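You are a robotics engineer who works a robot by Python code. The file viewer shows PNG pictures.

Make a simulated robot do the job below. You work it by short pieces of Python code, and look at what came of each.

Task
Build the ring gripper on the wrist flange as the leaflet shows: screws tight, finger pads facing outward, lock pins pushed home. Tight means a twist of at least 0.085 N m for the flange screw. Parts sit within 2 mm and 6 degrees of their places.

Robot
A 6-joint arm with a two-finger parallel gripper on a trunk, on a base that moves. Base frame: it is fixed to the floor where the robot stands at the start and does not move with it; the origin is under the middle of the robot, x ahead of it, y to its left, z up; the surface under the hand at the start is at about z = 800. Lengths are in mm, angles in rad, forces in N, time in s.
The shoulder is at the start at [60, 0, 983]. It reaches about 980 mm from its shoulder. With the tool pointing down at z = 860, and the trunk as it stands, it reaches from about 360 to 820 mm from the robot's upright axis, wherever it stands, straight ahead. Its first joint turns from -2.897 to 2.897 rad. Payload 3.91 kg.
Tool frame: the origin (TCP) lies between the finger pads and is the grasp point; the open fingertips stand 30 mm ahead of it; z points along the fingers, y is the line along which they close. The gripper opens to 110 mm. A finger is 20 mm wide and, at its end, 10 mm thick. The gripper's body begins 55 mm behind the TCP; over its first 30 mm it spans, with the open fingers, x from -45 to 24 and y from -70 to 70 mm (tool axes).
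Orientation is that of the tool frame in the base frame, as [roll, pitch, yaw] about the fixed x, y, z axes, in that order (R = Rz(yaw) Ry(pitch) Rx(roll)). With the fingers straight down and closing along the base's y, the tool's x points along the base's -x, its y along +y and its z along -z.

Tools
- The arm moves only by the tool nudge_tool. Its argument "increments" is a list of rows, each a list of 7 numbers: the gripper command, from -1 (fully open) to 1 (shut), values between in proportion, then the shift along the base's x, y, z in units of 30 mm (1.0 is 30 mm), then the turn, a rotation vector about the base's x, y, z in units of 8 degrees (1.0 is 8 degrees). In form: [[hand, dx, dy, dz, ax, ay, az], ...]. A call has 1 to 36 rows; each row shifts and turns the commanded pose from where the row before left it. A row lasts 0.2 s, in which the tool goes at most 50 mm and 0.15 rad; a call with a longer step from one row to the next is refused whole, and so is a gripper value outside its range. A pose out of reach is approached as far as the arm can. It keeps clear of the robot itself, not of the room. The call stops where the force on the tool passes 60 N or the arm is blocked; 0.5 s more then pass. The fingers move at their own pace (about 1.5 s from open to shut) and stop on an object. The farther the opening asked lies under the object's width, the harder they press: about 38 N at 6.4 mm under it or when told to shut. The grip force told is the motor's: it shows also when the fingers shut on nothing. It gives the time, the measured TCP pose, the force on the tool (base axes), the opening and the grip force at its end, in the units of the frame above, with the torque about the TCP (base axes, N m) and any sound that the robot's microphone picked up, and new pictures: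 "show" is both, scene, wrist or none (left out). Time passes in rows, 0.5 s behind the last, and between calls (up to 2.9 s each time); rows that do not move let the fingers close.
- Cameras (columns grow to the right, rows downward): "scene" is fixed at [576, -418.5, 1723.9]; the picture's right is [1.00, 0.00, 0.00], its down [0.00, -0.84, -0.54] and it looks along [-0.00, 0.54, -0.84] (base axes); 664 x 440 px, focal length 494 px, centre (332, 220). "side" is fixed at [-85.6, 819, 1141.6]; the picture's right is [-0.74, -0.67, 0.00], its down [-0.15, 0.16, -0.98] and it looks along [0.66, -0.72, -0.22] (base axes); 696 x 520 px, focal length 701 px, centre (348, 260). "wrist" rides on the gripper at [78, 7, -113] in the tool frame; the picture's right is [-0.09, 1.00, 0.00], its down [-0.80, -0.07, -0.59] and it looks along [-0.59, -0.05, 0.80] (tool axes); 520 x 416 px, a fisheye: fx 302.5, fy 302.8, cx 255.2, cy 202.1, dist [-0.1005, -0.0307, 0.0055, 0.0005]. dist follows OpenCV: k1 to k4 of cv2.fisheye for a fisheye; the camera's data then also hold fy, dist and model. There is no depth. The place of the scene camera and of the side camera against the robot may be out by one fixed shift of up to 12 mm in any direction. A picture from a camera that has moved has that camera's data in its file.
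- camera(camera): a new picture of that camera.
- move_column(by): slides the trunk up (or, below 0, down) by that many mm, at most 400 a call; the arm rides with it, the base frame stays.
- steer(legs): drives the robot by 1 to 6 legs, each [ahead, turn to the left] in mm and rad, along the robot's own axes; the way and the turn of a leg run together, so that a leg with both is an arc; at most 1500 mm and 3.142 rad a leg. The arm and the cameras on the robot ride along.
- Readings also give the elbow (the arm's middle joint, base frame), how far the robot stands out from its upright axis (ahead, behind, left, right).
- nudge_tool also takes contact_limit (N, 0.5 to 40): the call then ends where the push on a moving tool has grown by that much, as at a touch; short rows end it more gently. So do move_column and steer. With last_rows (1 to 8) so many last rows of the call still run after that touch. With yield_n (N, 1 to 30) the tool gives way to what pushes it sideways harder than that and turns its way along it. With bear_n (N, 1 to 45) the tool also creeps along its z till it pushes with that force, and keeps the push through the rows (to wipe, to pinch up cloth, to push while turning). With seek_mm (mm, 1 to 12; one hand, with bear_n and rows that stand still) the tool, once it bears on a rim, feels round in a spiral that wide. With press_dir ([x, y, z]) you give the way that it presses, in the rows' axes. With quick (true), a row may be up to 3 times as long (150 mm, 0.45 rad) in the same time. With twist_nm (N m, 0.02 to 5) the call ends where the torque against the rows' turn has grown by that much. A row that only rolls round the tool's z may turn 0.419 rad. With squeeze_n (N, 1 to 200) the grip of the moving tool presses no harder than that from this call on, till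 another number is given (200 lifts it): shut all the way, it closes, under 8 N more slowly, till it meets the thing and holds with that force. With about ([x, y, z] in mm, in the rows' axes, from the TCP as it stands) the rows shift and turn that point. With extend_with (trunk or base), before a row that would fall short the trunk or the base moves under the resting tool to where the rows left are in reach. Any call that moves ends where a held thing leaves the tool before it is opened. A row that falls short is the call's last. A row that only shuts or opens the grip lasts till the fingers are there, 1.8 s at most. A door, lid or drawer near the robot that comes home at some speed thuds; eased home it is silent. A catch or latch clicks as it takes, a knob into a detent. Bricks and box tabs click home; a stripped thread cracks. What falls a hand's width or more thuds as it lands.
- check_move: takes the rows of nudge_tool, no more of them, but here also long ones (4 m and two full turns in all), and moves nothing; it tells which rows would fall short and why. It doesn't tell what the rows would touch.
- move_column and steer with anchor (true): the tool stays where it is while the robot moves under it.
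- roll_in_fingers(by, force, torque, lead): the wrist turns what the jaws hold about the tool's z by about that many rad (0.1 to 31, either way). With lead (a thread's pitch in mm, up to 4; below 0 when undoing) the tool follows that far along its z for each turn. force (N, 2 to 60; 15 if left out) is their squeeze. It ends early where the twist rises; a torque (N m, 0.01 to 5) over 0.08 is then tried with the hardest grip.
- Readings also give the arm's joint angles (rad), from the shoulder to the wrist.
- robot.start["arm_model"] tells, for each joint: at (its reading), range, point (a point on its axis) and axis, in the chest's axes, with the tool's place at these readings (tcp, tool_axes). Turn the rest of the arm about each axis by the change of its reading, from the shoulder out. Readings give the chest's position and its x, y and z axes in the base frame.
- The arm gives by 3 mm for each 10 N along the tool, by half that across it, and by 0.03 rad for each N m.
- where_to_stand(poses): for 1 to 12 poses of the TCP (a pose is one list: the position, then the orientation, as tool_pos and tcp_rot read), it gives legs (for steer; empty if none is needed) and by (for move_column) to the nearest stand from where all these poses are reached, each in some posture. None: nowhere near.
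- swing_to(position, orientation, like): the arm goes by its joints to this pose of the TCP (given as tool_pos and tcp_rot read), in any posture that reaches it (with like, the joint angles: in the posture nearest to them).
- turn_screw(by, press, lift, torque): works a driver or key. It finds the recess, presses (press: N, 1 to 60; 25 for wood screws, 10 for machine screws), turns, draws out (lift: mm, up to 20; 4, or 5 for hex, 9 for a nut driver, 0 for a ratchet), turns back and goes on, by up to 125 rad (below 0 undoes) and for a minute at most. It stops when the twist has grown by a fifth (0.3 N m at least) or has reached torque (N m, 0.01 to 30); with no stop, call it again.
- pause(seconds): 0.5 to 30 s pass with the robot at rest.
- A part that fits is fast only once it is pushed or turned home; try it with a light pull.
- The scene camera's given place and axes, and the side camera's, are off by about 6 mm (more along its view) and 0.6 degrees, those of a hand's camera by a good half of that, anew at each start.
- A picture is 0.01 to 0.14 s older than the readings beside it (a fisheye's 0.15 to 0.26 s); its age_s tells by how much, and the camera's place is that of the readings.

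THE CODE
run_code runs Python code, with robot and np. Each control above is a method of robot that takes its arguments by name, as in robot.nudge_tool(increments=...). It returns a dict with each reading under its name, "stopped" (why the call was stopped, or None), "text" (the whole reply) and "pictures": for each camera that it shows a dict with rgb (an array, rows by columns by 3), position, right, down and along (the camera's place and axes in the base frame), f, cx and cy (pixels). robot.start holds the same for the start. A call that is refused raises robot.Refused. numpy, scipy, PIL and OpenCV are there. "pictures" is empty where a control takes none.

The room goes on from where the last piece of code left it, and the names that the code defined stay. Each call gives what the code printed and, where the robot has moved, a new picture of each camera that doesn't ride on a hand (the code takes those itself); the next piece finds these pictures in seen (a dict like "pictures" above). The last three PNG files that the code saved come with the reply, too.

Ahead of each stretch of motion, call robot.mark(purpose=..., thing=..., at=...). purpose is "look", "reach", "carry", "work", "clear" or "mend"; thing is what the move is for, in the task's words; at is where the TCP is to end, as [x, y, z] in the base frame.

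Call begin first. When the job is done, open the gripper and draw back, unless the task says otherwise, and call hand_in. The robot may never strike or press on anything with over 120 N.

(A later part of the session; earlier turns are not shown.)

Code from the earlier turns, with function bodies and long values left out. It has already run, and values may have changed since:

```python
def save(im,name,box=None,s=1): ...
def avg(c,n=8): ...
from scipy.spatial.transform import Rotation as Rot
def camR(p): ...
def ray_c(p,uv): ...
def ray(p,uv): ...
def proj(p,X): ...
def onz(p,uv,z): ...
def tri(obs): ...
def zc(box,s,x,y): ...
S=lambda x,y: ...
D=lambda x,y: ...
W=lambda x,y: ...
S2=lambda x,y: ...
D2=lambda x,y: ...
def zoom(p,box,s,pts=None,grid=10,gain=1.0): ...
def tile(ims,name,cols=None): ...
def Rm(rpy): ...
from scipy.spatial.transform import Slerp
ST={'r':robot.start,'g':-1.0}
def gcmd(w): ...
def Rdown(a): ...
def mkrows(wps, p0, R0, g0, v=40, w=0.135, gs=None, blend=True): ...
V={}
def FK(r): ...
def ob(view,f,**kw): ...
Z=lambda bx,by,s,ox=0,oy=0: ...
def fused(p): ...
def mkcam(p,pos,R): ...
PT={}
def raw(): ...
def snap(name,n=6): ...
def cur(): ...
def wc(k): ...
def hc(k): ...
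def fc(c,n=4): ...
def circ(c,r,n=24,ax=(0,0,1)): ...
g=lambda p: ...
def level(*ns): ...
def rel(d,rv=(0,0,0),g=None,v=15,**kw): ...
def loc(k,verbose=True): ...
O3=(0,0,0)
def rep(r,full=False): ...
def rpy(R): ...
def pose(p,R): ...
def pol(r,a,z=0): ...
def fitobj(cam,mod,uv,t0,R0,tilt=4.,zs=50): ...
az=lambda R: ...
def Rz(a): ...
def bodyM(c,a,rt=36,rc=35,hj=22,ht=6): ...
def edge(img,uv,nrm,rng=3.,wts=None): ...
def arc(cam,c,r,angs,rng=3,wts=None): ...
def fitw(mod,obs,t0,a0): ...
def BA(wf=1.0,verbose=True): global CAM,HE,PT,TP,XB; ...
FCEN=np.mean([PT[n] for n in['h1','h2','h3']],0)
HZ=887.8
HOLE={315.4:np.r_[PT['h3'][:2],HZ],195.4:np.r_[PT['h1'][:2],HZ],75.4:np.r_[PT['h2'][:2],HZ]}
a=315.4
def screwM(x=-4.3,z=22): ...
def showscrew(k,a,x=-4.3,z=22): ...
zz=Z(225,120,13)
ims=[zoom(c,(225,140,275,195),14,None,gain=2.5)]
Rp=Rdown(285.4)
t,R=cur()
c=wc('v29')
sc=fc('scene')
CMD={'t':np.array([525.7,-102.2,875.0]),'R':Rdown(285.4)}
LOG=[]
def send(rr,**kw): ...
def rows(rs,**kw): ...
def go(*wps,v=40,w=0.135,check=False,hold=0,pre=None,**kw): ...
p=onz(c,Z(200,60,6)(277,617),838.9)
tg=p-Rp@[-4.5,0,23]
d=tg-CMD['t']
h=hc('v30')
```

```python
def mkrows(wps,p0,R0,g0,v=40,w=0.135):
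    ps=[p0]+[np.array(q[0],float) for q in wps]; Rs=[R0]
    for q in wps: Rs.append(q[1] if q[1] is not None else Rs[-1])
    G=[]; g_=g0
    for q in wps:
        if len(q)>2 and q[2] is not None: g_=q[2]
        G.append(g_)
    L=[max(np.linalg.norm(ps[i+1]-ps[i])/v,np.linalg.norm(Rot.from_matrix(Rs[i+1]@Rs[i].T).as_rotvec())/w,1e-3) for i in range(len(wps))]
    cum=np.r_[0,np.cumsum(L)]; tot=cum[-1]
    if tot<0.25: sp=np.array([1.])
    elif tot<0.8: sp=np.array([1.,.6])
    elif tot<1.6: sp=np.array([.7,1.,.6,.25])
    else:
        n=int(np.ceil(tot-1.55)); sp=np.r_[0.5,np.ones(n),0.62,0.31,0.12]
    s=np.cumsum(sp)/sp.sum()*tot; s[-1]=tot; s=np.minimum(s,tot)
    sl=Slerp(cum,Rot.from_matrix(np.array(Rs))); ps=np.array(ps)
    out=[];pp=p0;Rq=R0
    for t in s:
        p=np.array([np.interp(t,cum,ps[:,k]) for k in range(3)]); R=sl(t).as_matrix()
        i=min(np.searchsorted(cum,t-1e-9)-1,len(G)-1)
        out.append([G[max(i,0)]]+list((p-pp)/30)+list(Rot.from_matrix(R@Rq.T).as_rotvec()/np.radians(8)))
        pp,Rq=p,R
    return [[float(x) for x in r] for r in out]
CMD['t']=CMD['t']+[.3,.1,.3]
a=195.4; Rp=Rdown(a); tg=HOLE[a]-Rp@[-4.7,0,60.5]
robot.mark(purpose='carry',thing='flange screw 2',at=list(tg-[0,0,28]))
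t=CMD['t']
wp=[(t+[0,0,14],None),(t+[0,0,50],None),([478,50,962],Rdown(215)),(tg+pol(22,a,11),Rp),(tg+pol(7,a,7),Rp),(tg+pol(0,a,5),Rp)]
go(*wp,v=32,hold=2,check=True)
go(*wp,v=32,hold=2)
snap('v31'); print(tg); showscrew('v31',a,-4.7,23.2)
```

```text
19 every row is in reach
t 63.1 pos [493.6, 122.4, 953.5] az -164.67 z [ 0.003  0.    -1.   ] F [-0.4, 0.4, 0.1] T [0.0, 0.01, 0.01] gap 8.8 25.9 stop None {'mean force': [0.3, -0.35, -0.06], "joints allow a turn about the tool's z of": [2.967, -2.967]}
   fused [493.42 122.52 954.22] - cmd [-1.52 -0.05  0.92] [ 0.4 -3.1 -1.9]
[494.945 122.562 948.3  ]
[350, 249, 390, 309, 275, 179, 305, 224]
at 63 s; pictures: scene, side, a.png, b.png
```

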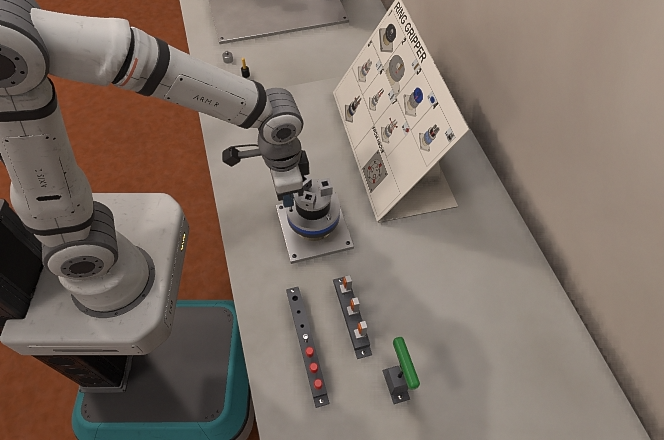

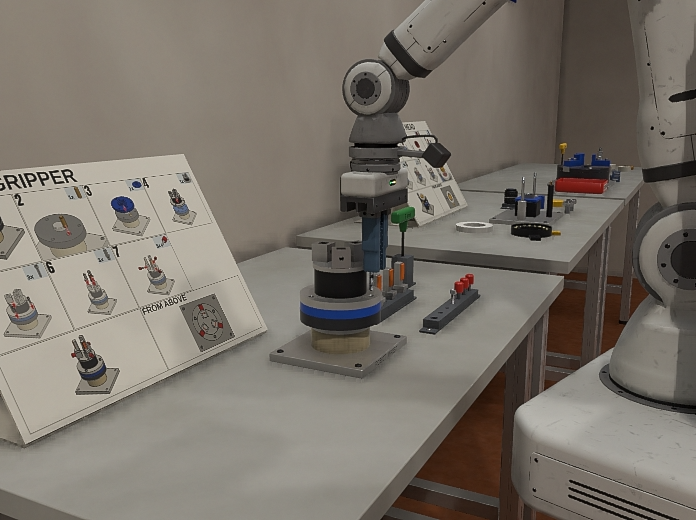

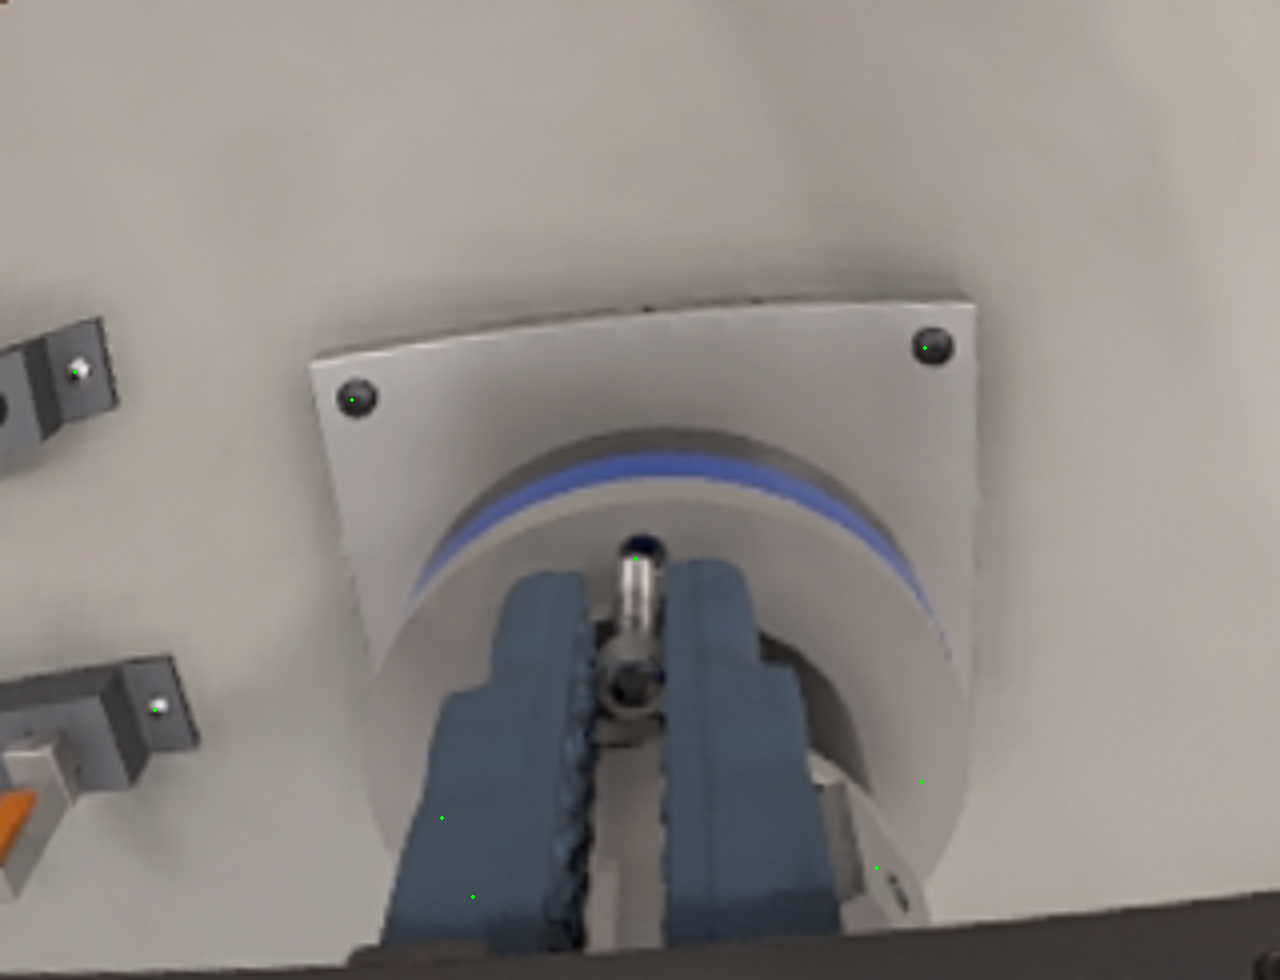

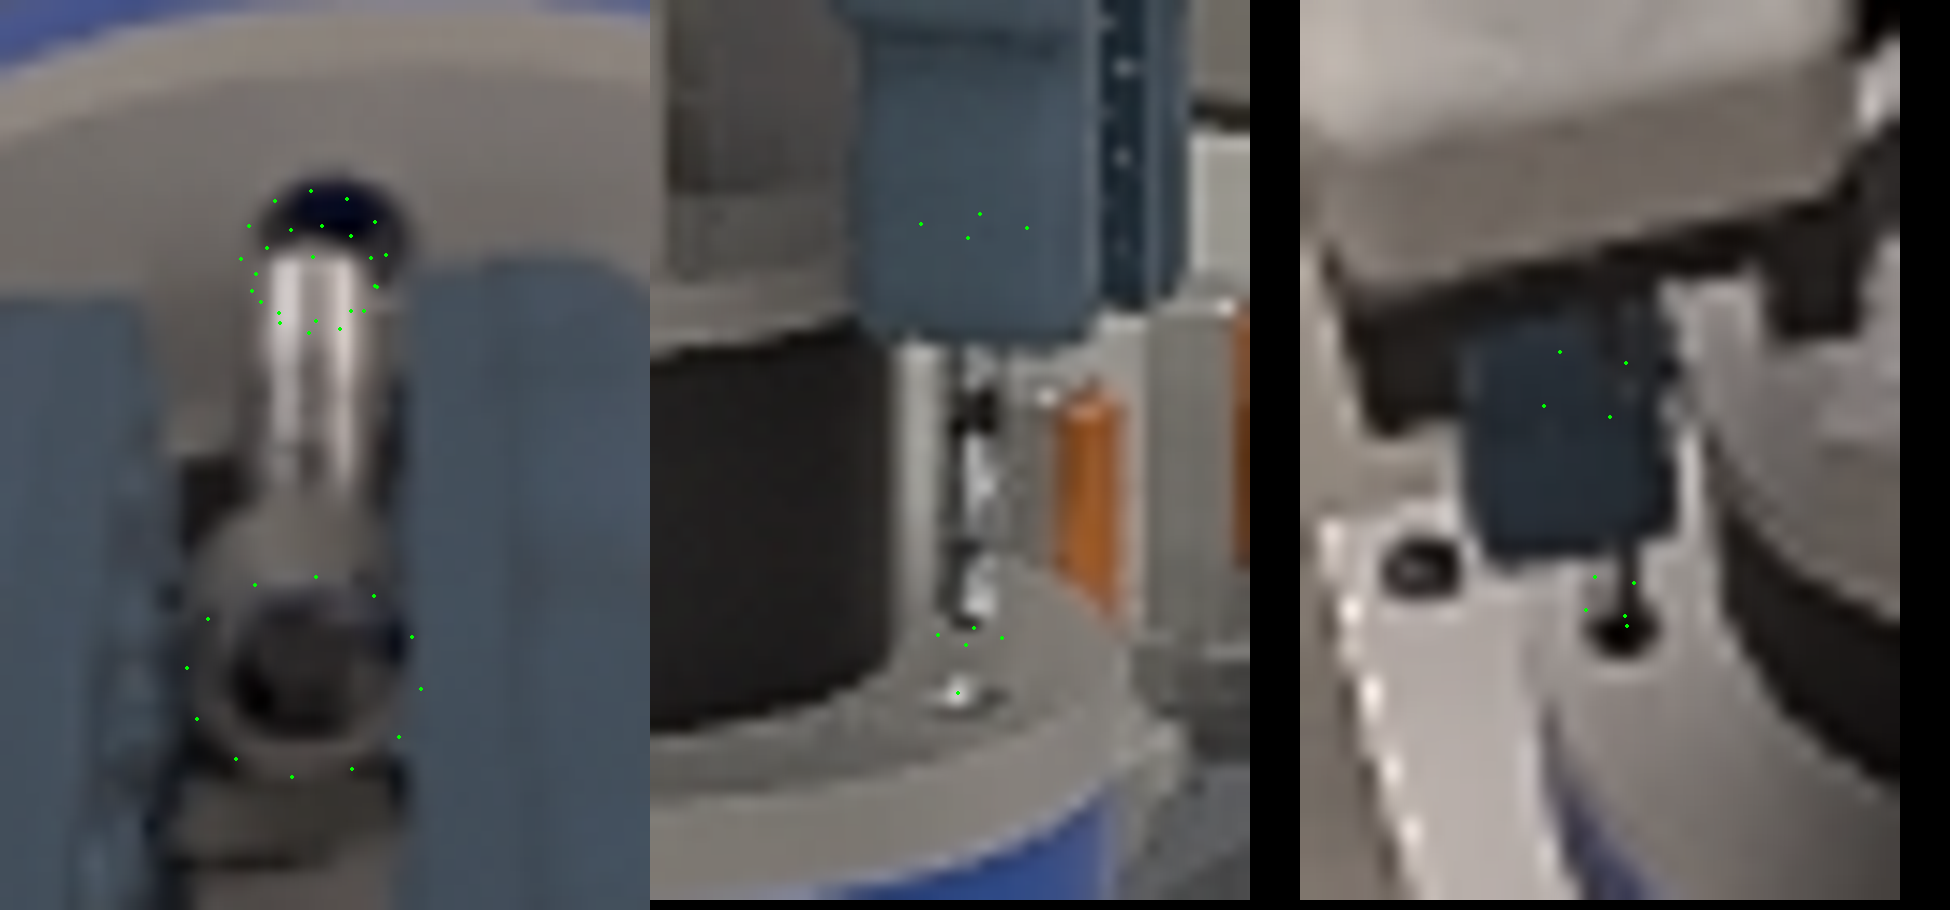

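```python
t,R=fused(V['v31']); c=wc('v31')
hb=onz(c,zz(336,247),HZ); d=hb-(t+R@[-4.7,0,59.5]); print(hb,hb-HOLE[a],d)
rows([(1,(0.1,1.1,-2))]+[(1,(0,0,-2))]*3+[(1,(0,0,-3))]*10,contact_limit=4)
snap('v32'); t,R=cur(); print(t,'head top over rim',t[2]-23.3-HZ)
showscrew('v32',a,-4.7,23.2)
```

```text
[498.758 124.84  887.8  ] [-0.719  1.03   0.   ] [ 0.617  1.064 -6.931]
t 66.4 pos [493.7, 123.1, 920.5] az -164.67 z [ 0.004 -0.002 -1.   ] F [1.2, -3.5, 2.1] T [-0.02, 0.0, -0.05] gap 8.8 21.9 stop stopped in row 14: the force on the tool changed by as much as was asked; the commanded pose now lies on the row's line, as far along as the tool got {"joints allow a turn about the tool's z of": [2.967, -2.967]}
   fused [494.33 123.09 920.85] - cmd [-0.72 -0.57  0.  ] [-2.9 -4.7 -1.9]
[494.329 123.088 920.854] head top over rim 9.753734702452562
[350, 249, 390, 309, 275, 179, 305, 224]
at 66 s; pictures: scene, side, a.png, b.png
```

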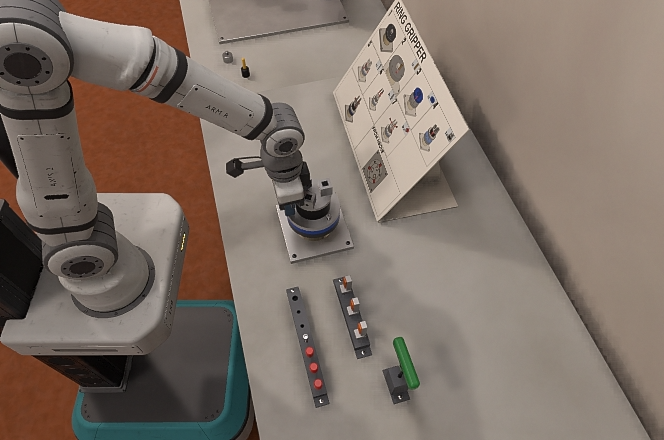

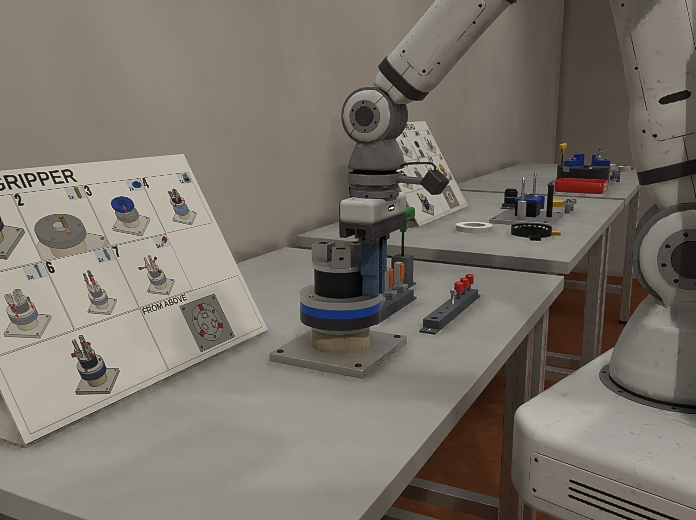

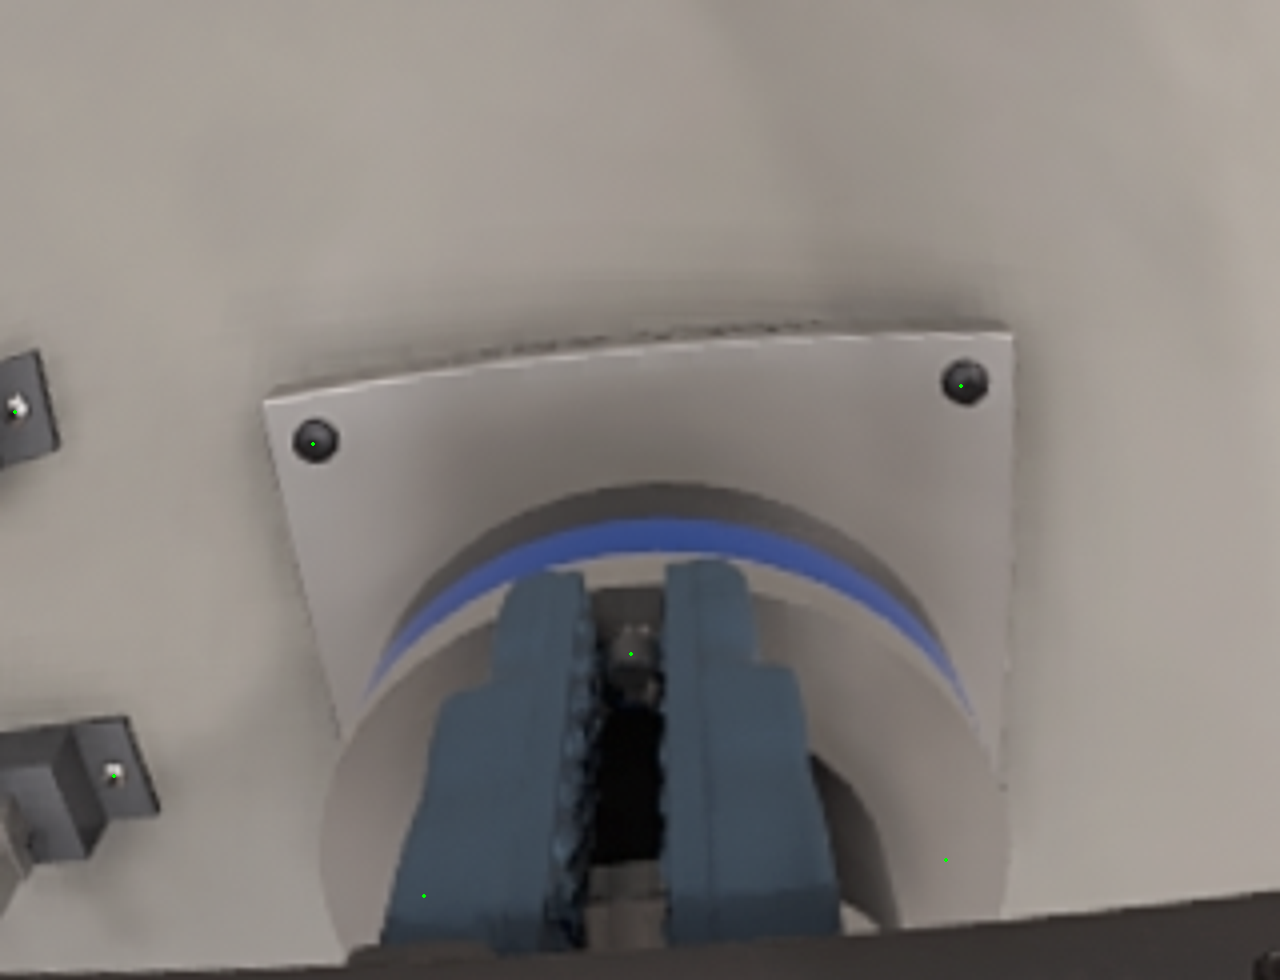

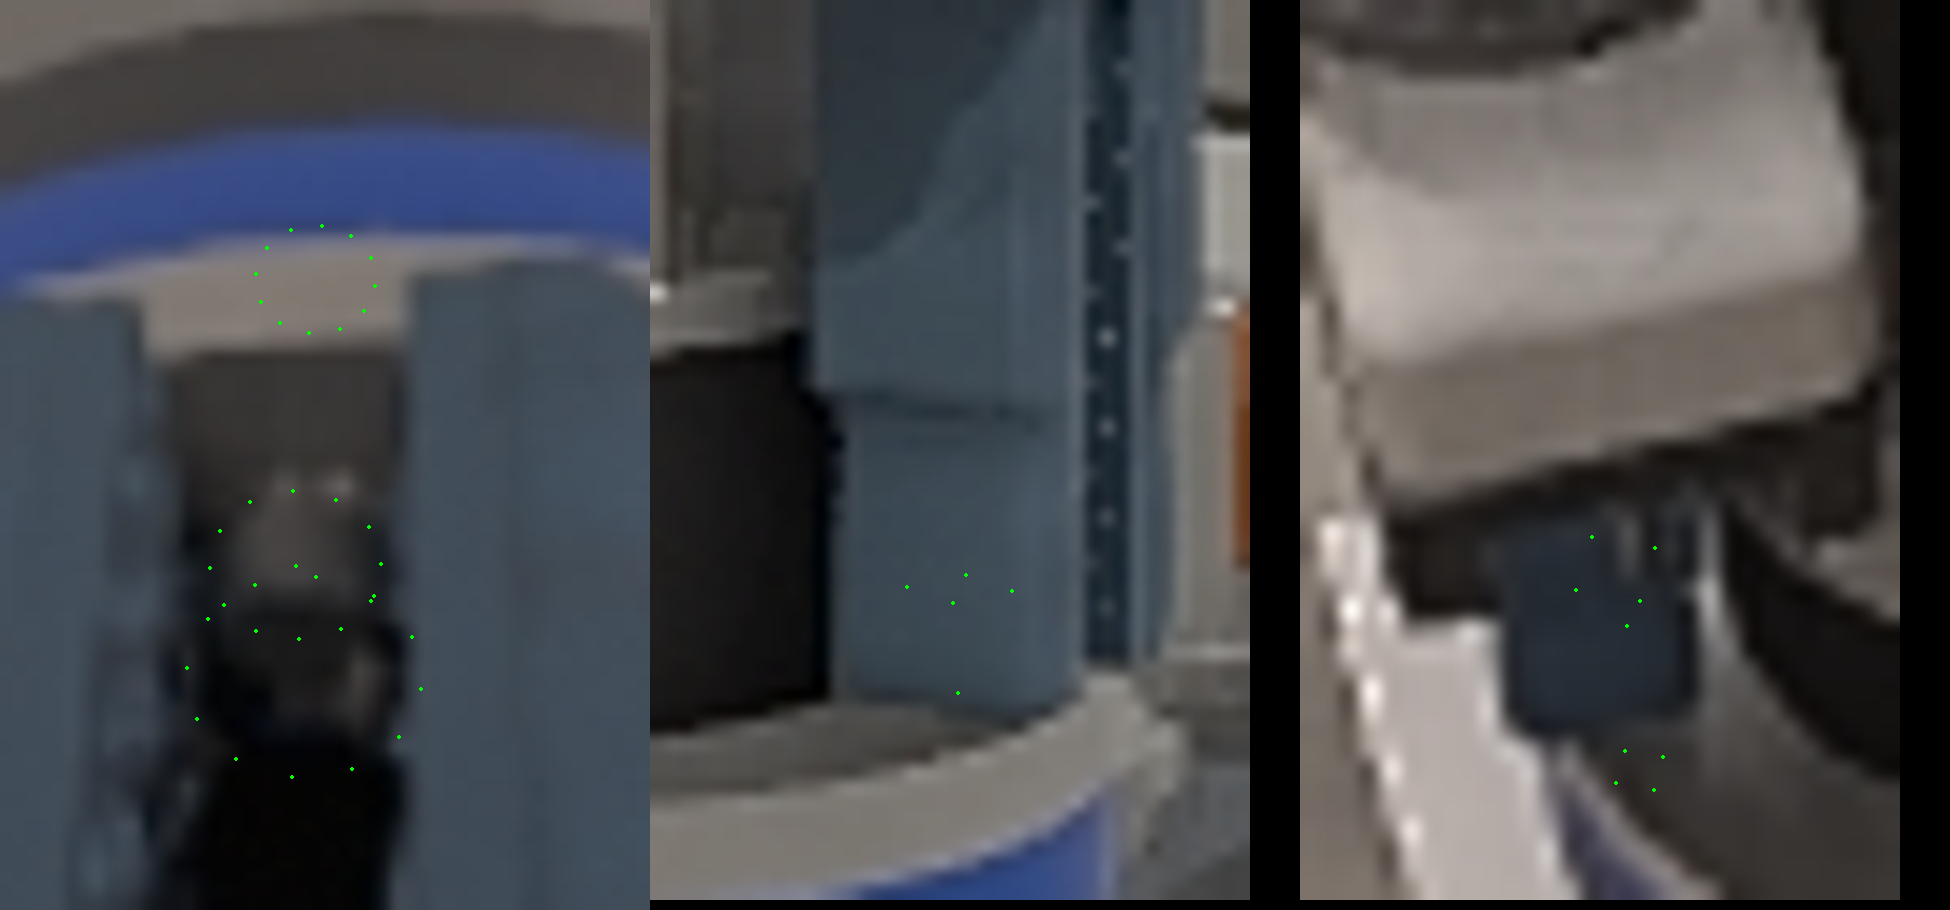

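```python
robot.mark(purpose='clear',thing='flange screw 2',at=[480,118,950])
rows([(gcmd(17),O3)])
Rp=Rdown(105.4); tg=PT['s3']-Rp@[-4.5,0,23]
robot.mark(purpose='reach',thing='flange screw 3',at=list(tg))
t=CMD['t']
wp=[(t+pol(2,a,14),None,gcmd(17)),(t+pol(22,a,25),None,gcmd(22)),([478,50,945],Rdown(172)),([520,-85,915],Rdown(115)),(tg+[0,4,30],Rp),(tg+[0,0,13],Rp)]
go(*wp,check=True)
go(*wp,hold=2)
snap('v33'); t,R=cur(); print(tg); c=wc('v33')
tile([zoom(c,(180,60,460,245),5,proj(c,[PT['s3'],PT['r3']]),gain=1.3)],'a.png')
sc=fc('scene');s=fc('side');M=[HOLE[k]+[0,0,9.7] for k in HOLE]
tile([zoom(sc,(275,165,355,250),10,proj(sc,M)),zoom(s,(295,235,390,330),9,proj(s,M),gain=1.3)],'b.png')
```

```text
t 67.0 pos [493.6, 123.2, 920.0] az -164.78 z [ 0.005  0.006 -1.   ] F [0.4, 1.0, 0.0] T [0.0, -0.01, 0.04] gap 17.0 0.1 stop None {'mean force': [0.15, -0.53, 0.24], "joints allow a turn about the tool's z of": [2.967, -2.967]}
   fused [493.47 123.61 920.01] - cmd [-1.57 -0.05 -0.85] [ 5.2 -3.6 -2.9]
16 every row is in reach
t 70.7 pos [529.5, -122.3, 875.5] az 105.08 z [-0.001  0.003 -1.   ] F [0.2, 0.4, -0.1] T [0.01, -0.01, 0.01] gap 22.0 0.0 stop None {'mean force': [0.14, 0.14, 0.14], "joints allow a turn about the tool's z of": [1.92, -4.014]}
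   fused [ 529.68 -122.07  875.53] - cmd [-2.07 -1.18  0.62] [ 1.3  1.1 -4.4]
[ 531.759 -120.887  861.916]
at 71 s; pictures: scene, side, a.png, b.png
```

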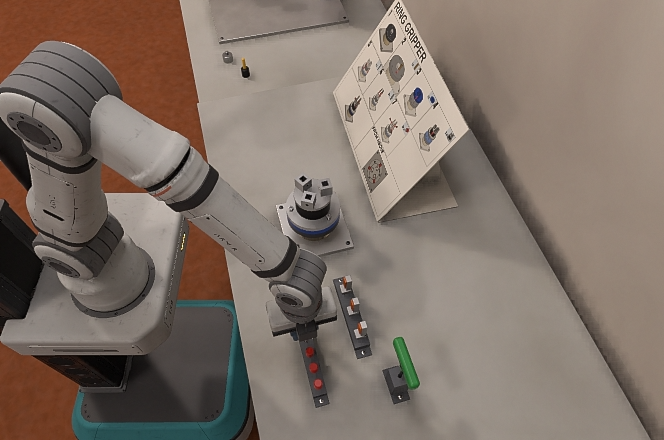

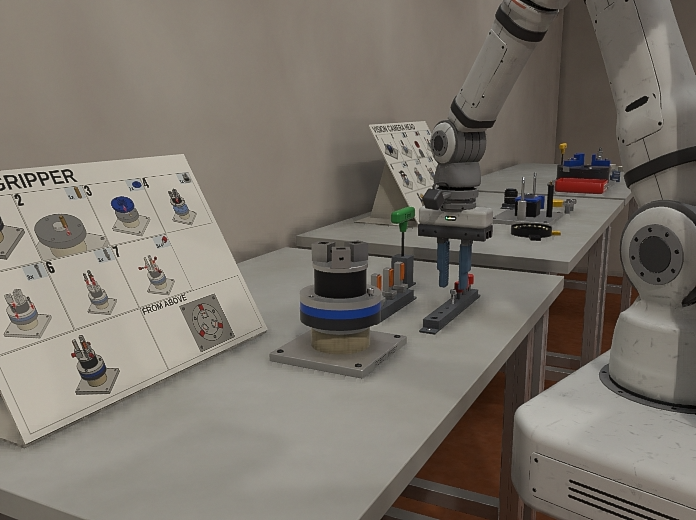

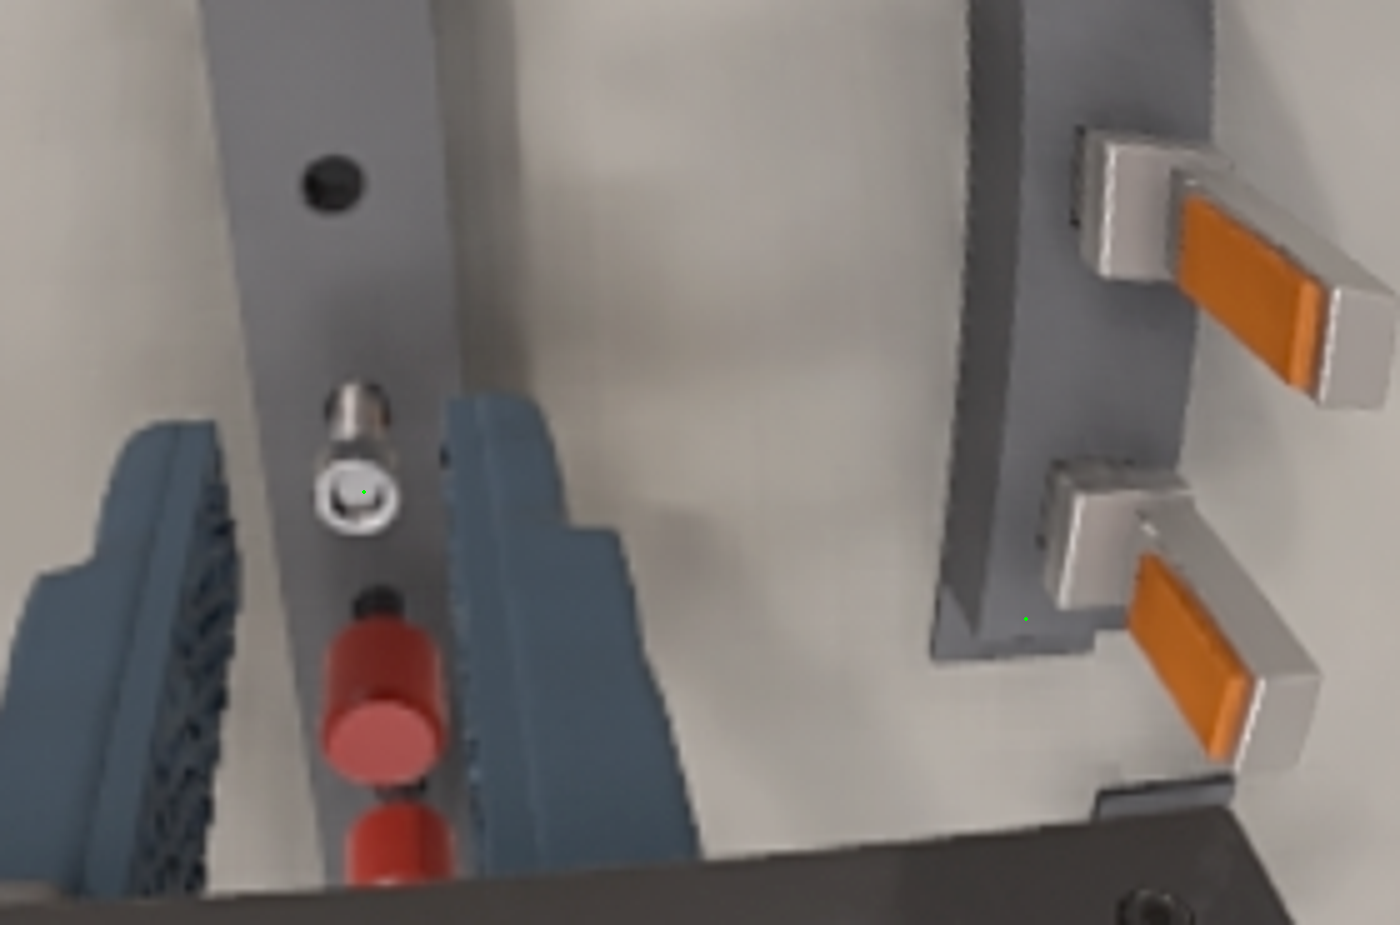

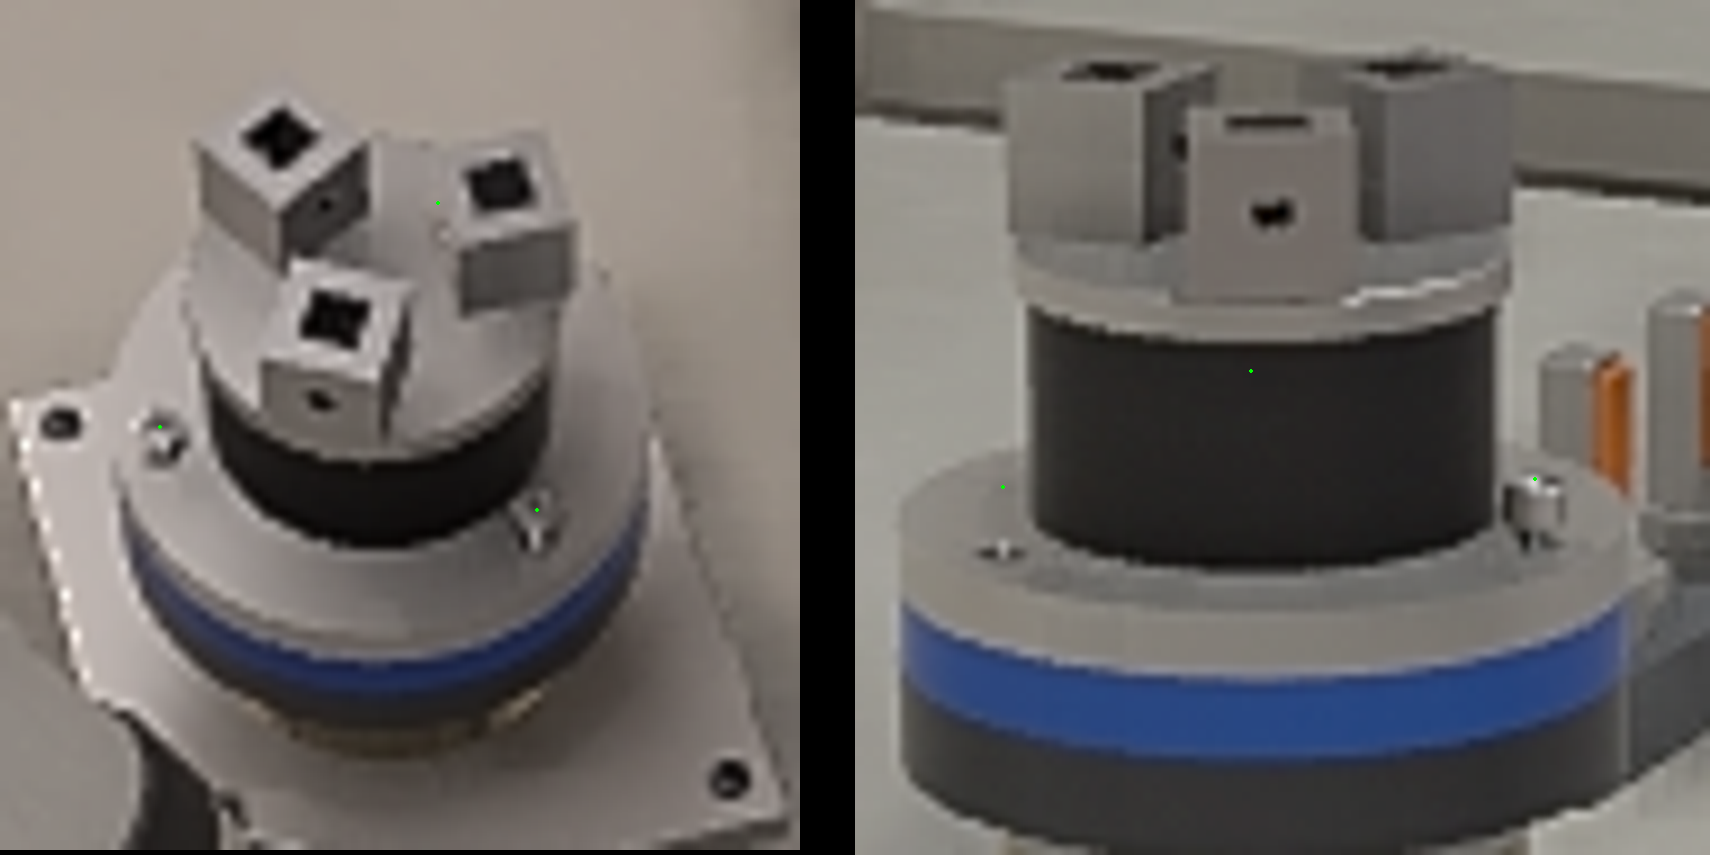

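```python
def blend(k=.5):
    CMD['t']=CMD['t']+k*LOG[-1][1]
CMD['t']=CMD['t']+[-1.4,-.4,.2]
p=onz(c,Z(180,60,5)(357,497),838.9); print(p,PT['s3'])
tg=(p+PT['s3'])/2-Rp@[-4.5,0,23]; d=tg-CMD['t']; print(tg,d)
rows([(gcmd(17),(d[0],d[1],d[2]*.6)),(gcmd(17),(0,0,d[2]*.4)),(gcmd(17),O3),(1,O3)],squeeze_n=28)
snap('v34'); h=hc('v34')
tile([zoom(h,(200,100,300,220),8,proj(h,circ([-4.5,0,23],4.7,12)),gain=1.3)],'c.png')
assert 8<ST['r']['finger_gap']<10
a=75.4; Rp=Rdown(a); tg=HOLE[a]-Rp@[-4.5,0,59.3]
robot.mark(purpose='carry',thing='flange screw 3',at=list(tg-[0,0,27]))
t=CMD['t']; C=np.r_[FCEN[:2],965]
wp=[(t+[0,0,14],None),(t+[0,0,50],None),([560,-30,960],Rdown(98)),(C+pol(88,-15),Rdown(88)),(C+pol(88,35),Rdown(80)),(tg+pol(25,a-8,12),Rp),(tg+pol(7,a,7),Rp),(tg+pol(0.3,a,5),Rp)]
go(*wp,v=36,hold=3)
snap('v35'); print(tg); showscrew('v35',a,-4.5,23)
```

```text
[ 532.289 -126.028  838.9  ] [ 532.954 -125.226  838.916]
[ 531.427 -121.288  861.908] [  1.067  -0.001 -13.208]
t 72.2 pos [532.5, -122.5, 863.9] az 105.08 z [-0.002  0.002 -1.   ] F [0.6, -0.5, 0.3] T [0.01, 0.0, 0.03] gap 9.0 26.2 stop None {'mean force': [-0.08, 0.16, 0.44], "joints allow a turn about the tool's z of": [1.92, -4.014]}
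   fused [ 532.19 -122.27  862.89] - cmd [ 0.76 -0.98  0.99] [ 0.7  1.8 -4.9]
t 76.1 pos [557.5, 185.3, 953.1] az 75.06 z [ 0.001 -0.002 -1.   ] F [0.0, -1.0, 0.1] T [0.04, 0.03, -0.01] gap 9.0 26.4 stop None {'mean force': [-0.14, -0.07, -0.27], "joints allow a turn about the tool's z of": [0.698, -5.236]}
   fused [557.6  185.87 953.89] - cmd [1.26 1.04 1.79] [-3.2 -1.4 -6.5]
[556.269 184.544 947.1  ]
[290, 250, 330, 310, 303, 157, 333, 202]
at 76 s; pictures: scene, side, c.png, a.png, b.png
```

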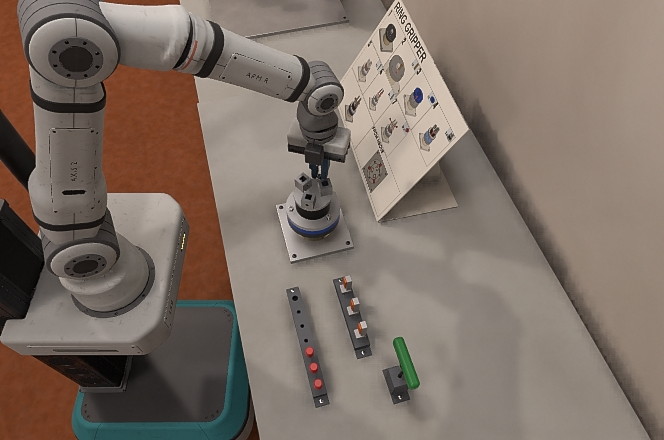

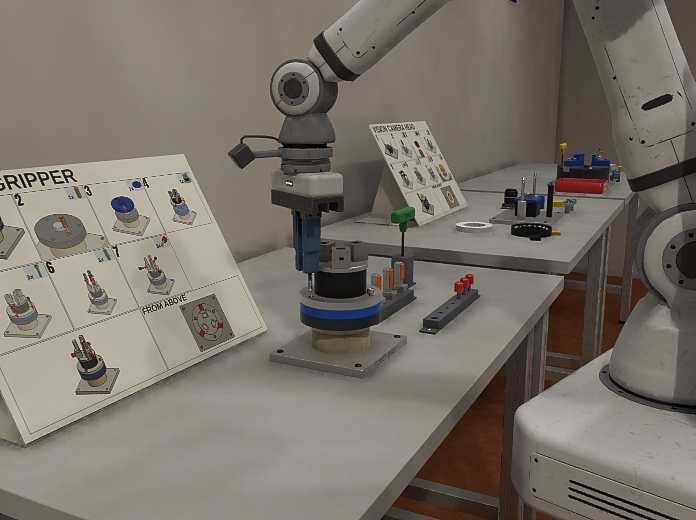

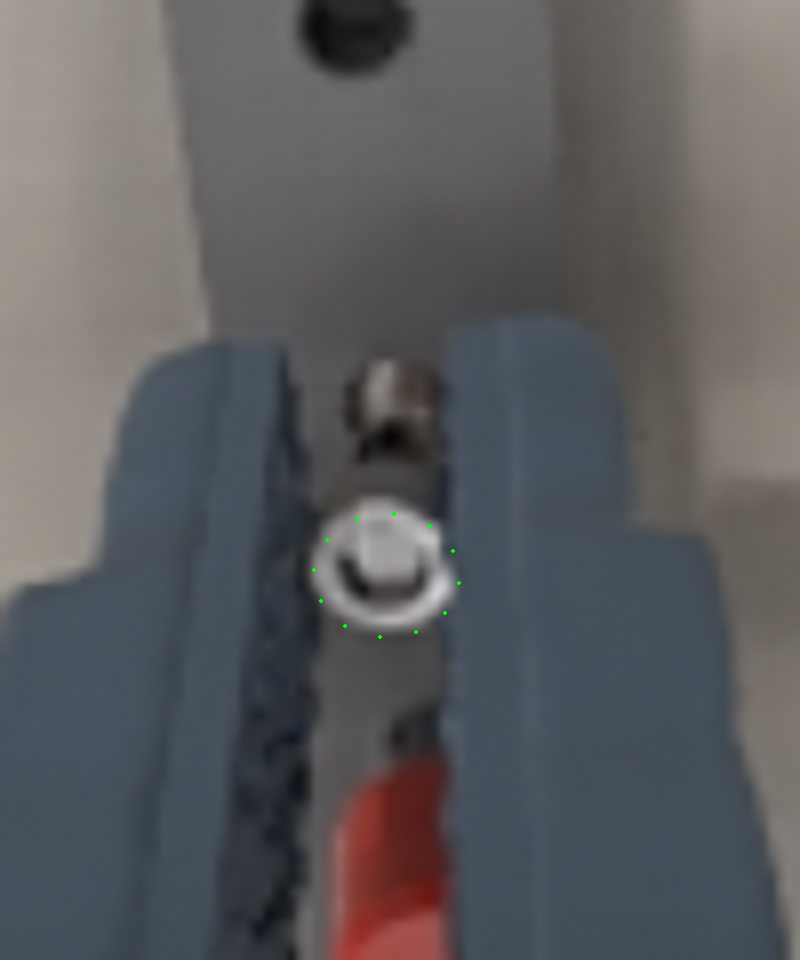

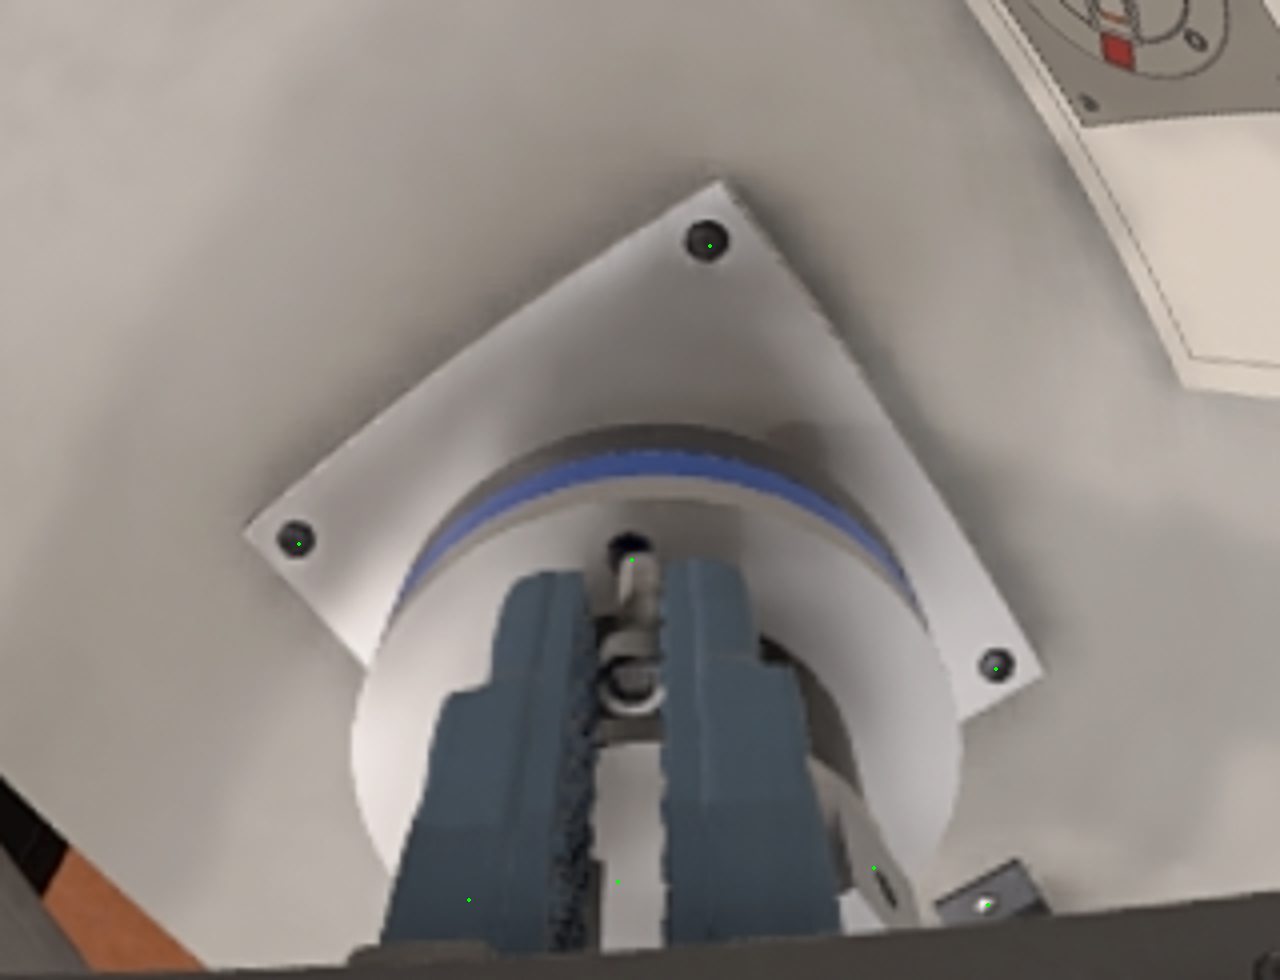

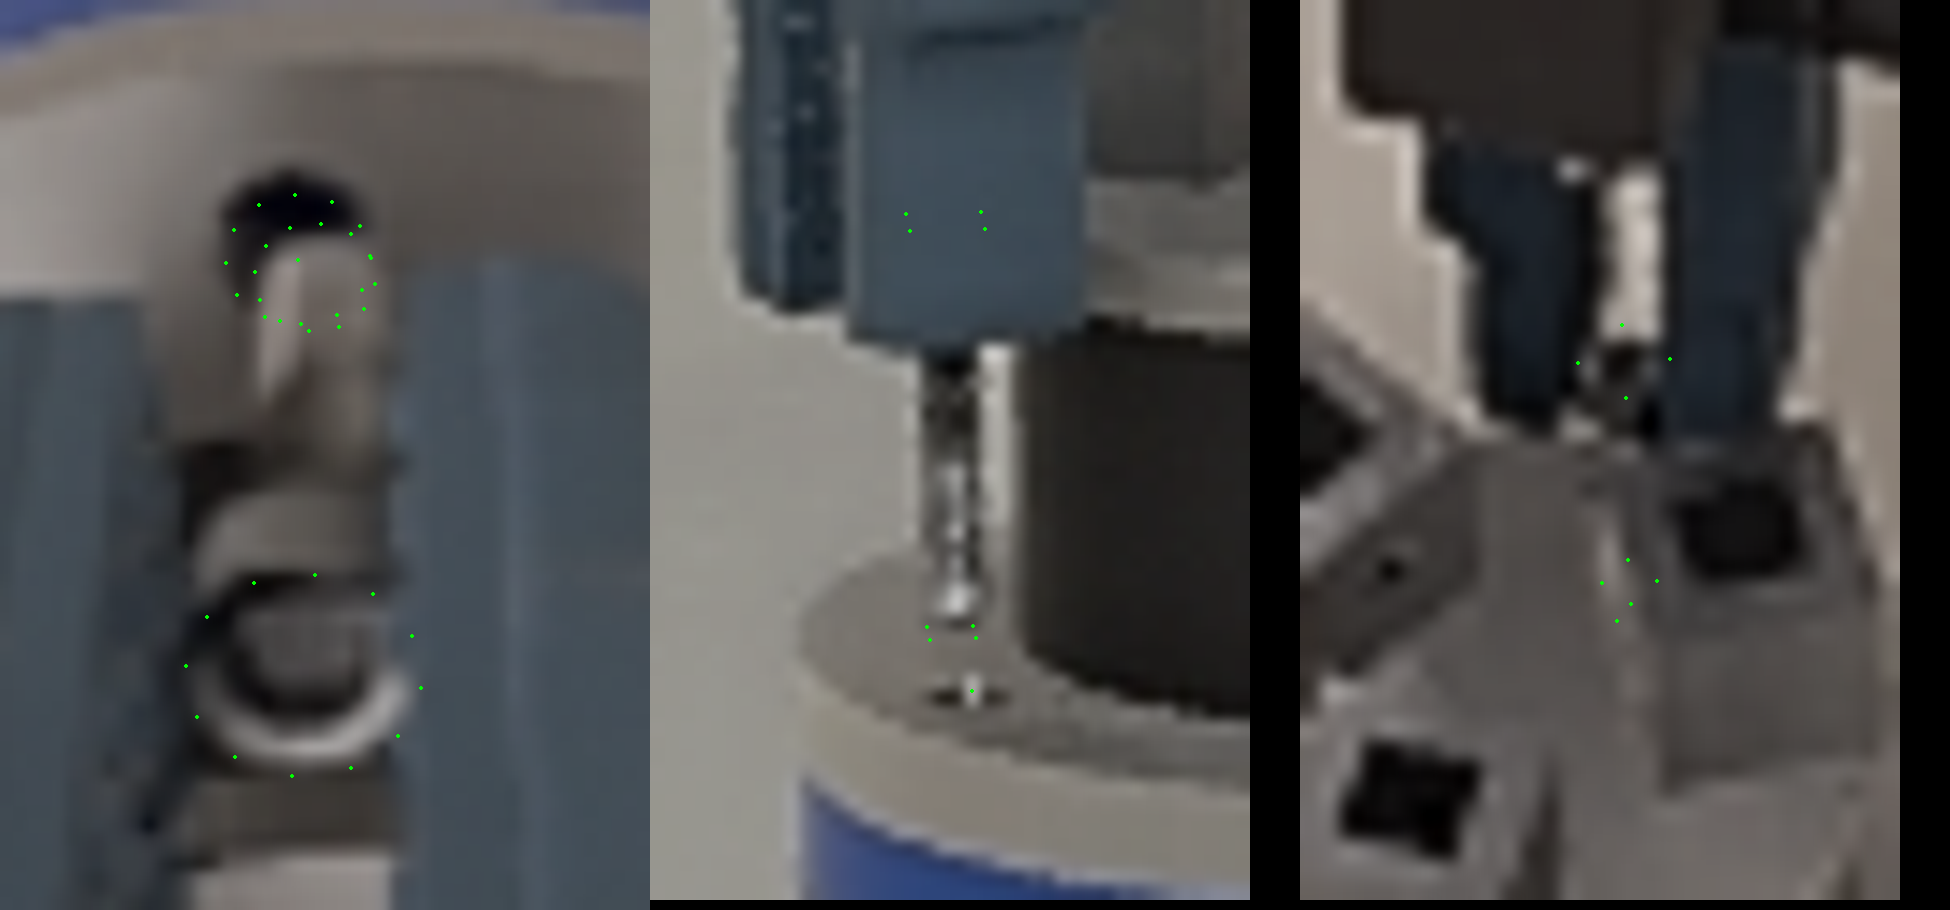

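```python
t,R=fused(V['v35']); c=wc('v35')
hb=onz(c,zz(295,238),HZ); d=hb-(t+R@[-4.4,0.25,60]); print(hb,hb-HOLE[a],d)
rows([(1,(d[0]*.75,d[1]*.5-.2,-2))]+[(1,(0,0,-2))]*3+[(1,(0,0,-3))]*10,contact_limit=4)
snap('v36'); t,R=cur(); print(t,'head top over rim',t[2]-23.8-HZ)
showscrew('v36',a,-4.5,23.8)
```

```text
[555.428 181.389 887.8  ] [0.293 1.199 0.   ] [-1.363  0.024 -6.099]
t 79.4 pos [555.9, 185.8, 920.3] az 75.06 z [ 0.001 -0.004 -1.   ] F [-0.7, 0.1, 0.7] T [-0.01, 0.03, 0.02] gap 9.0 26.0 stop stopped in row 14: the force on the tool changed by as much as was asked; the commanded pose now lies on the row's line, as far along as the tool got {"joints allow a turn about the tool's z of": [0.698, -5.236]}
   fused [556.16 185.51 920.58] - cmd [0.83 0.86 0.  ] [-4.4 -0.5 -6. ]
[556.155 185.507 920.582] head top over rim 8.981974703595824
[290, 250, 330, 310, 303, 157, 333, 202]
at 79 s; pictures: scene, side, a.png, b.png
```

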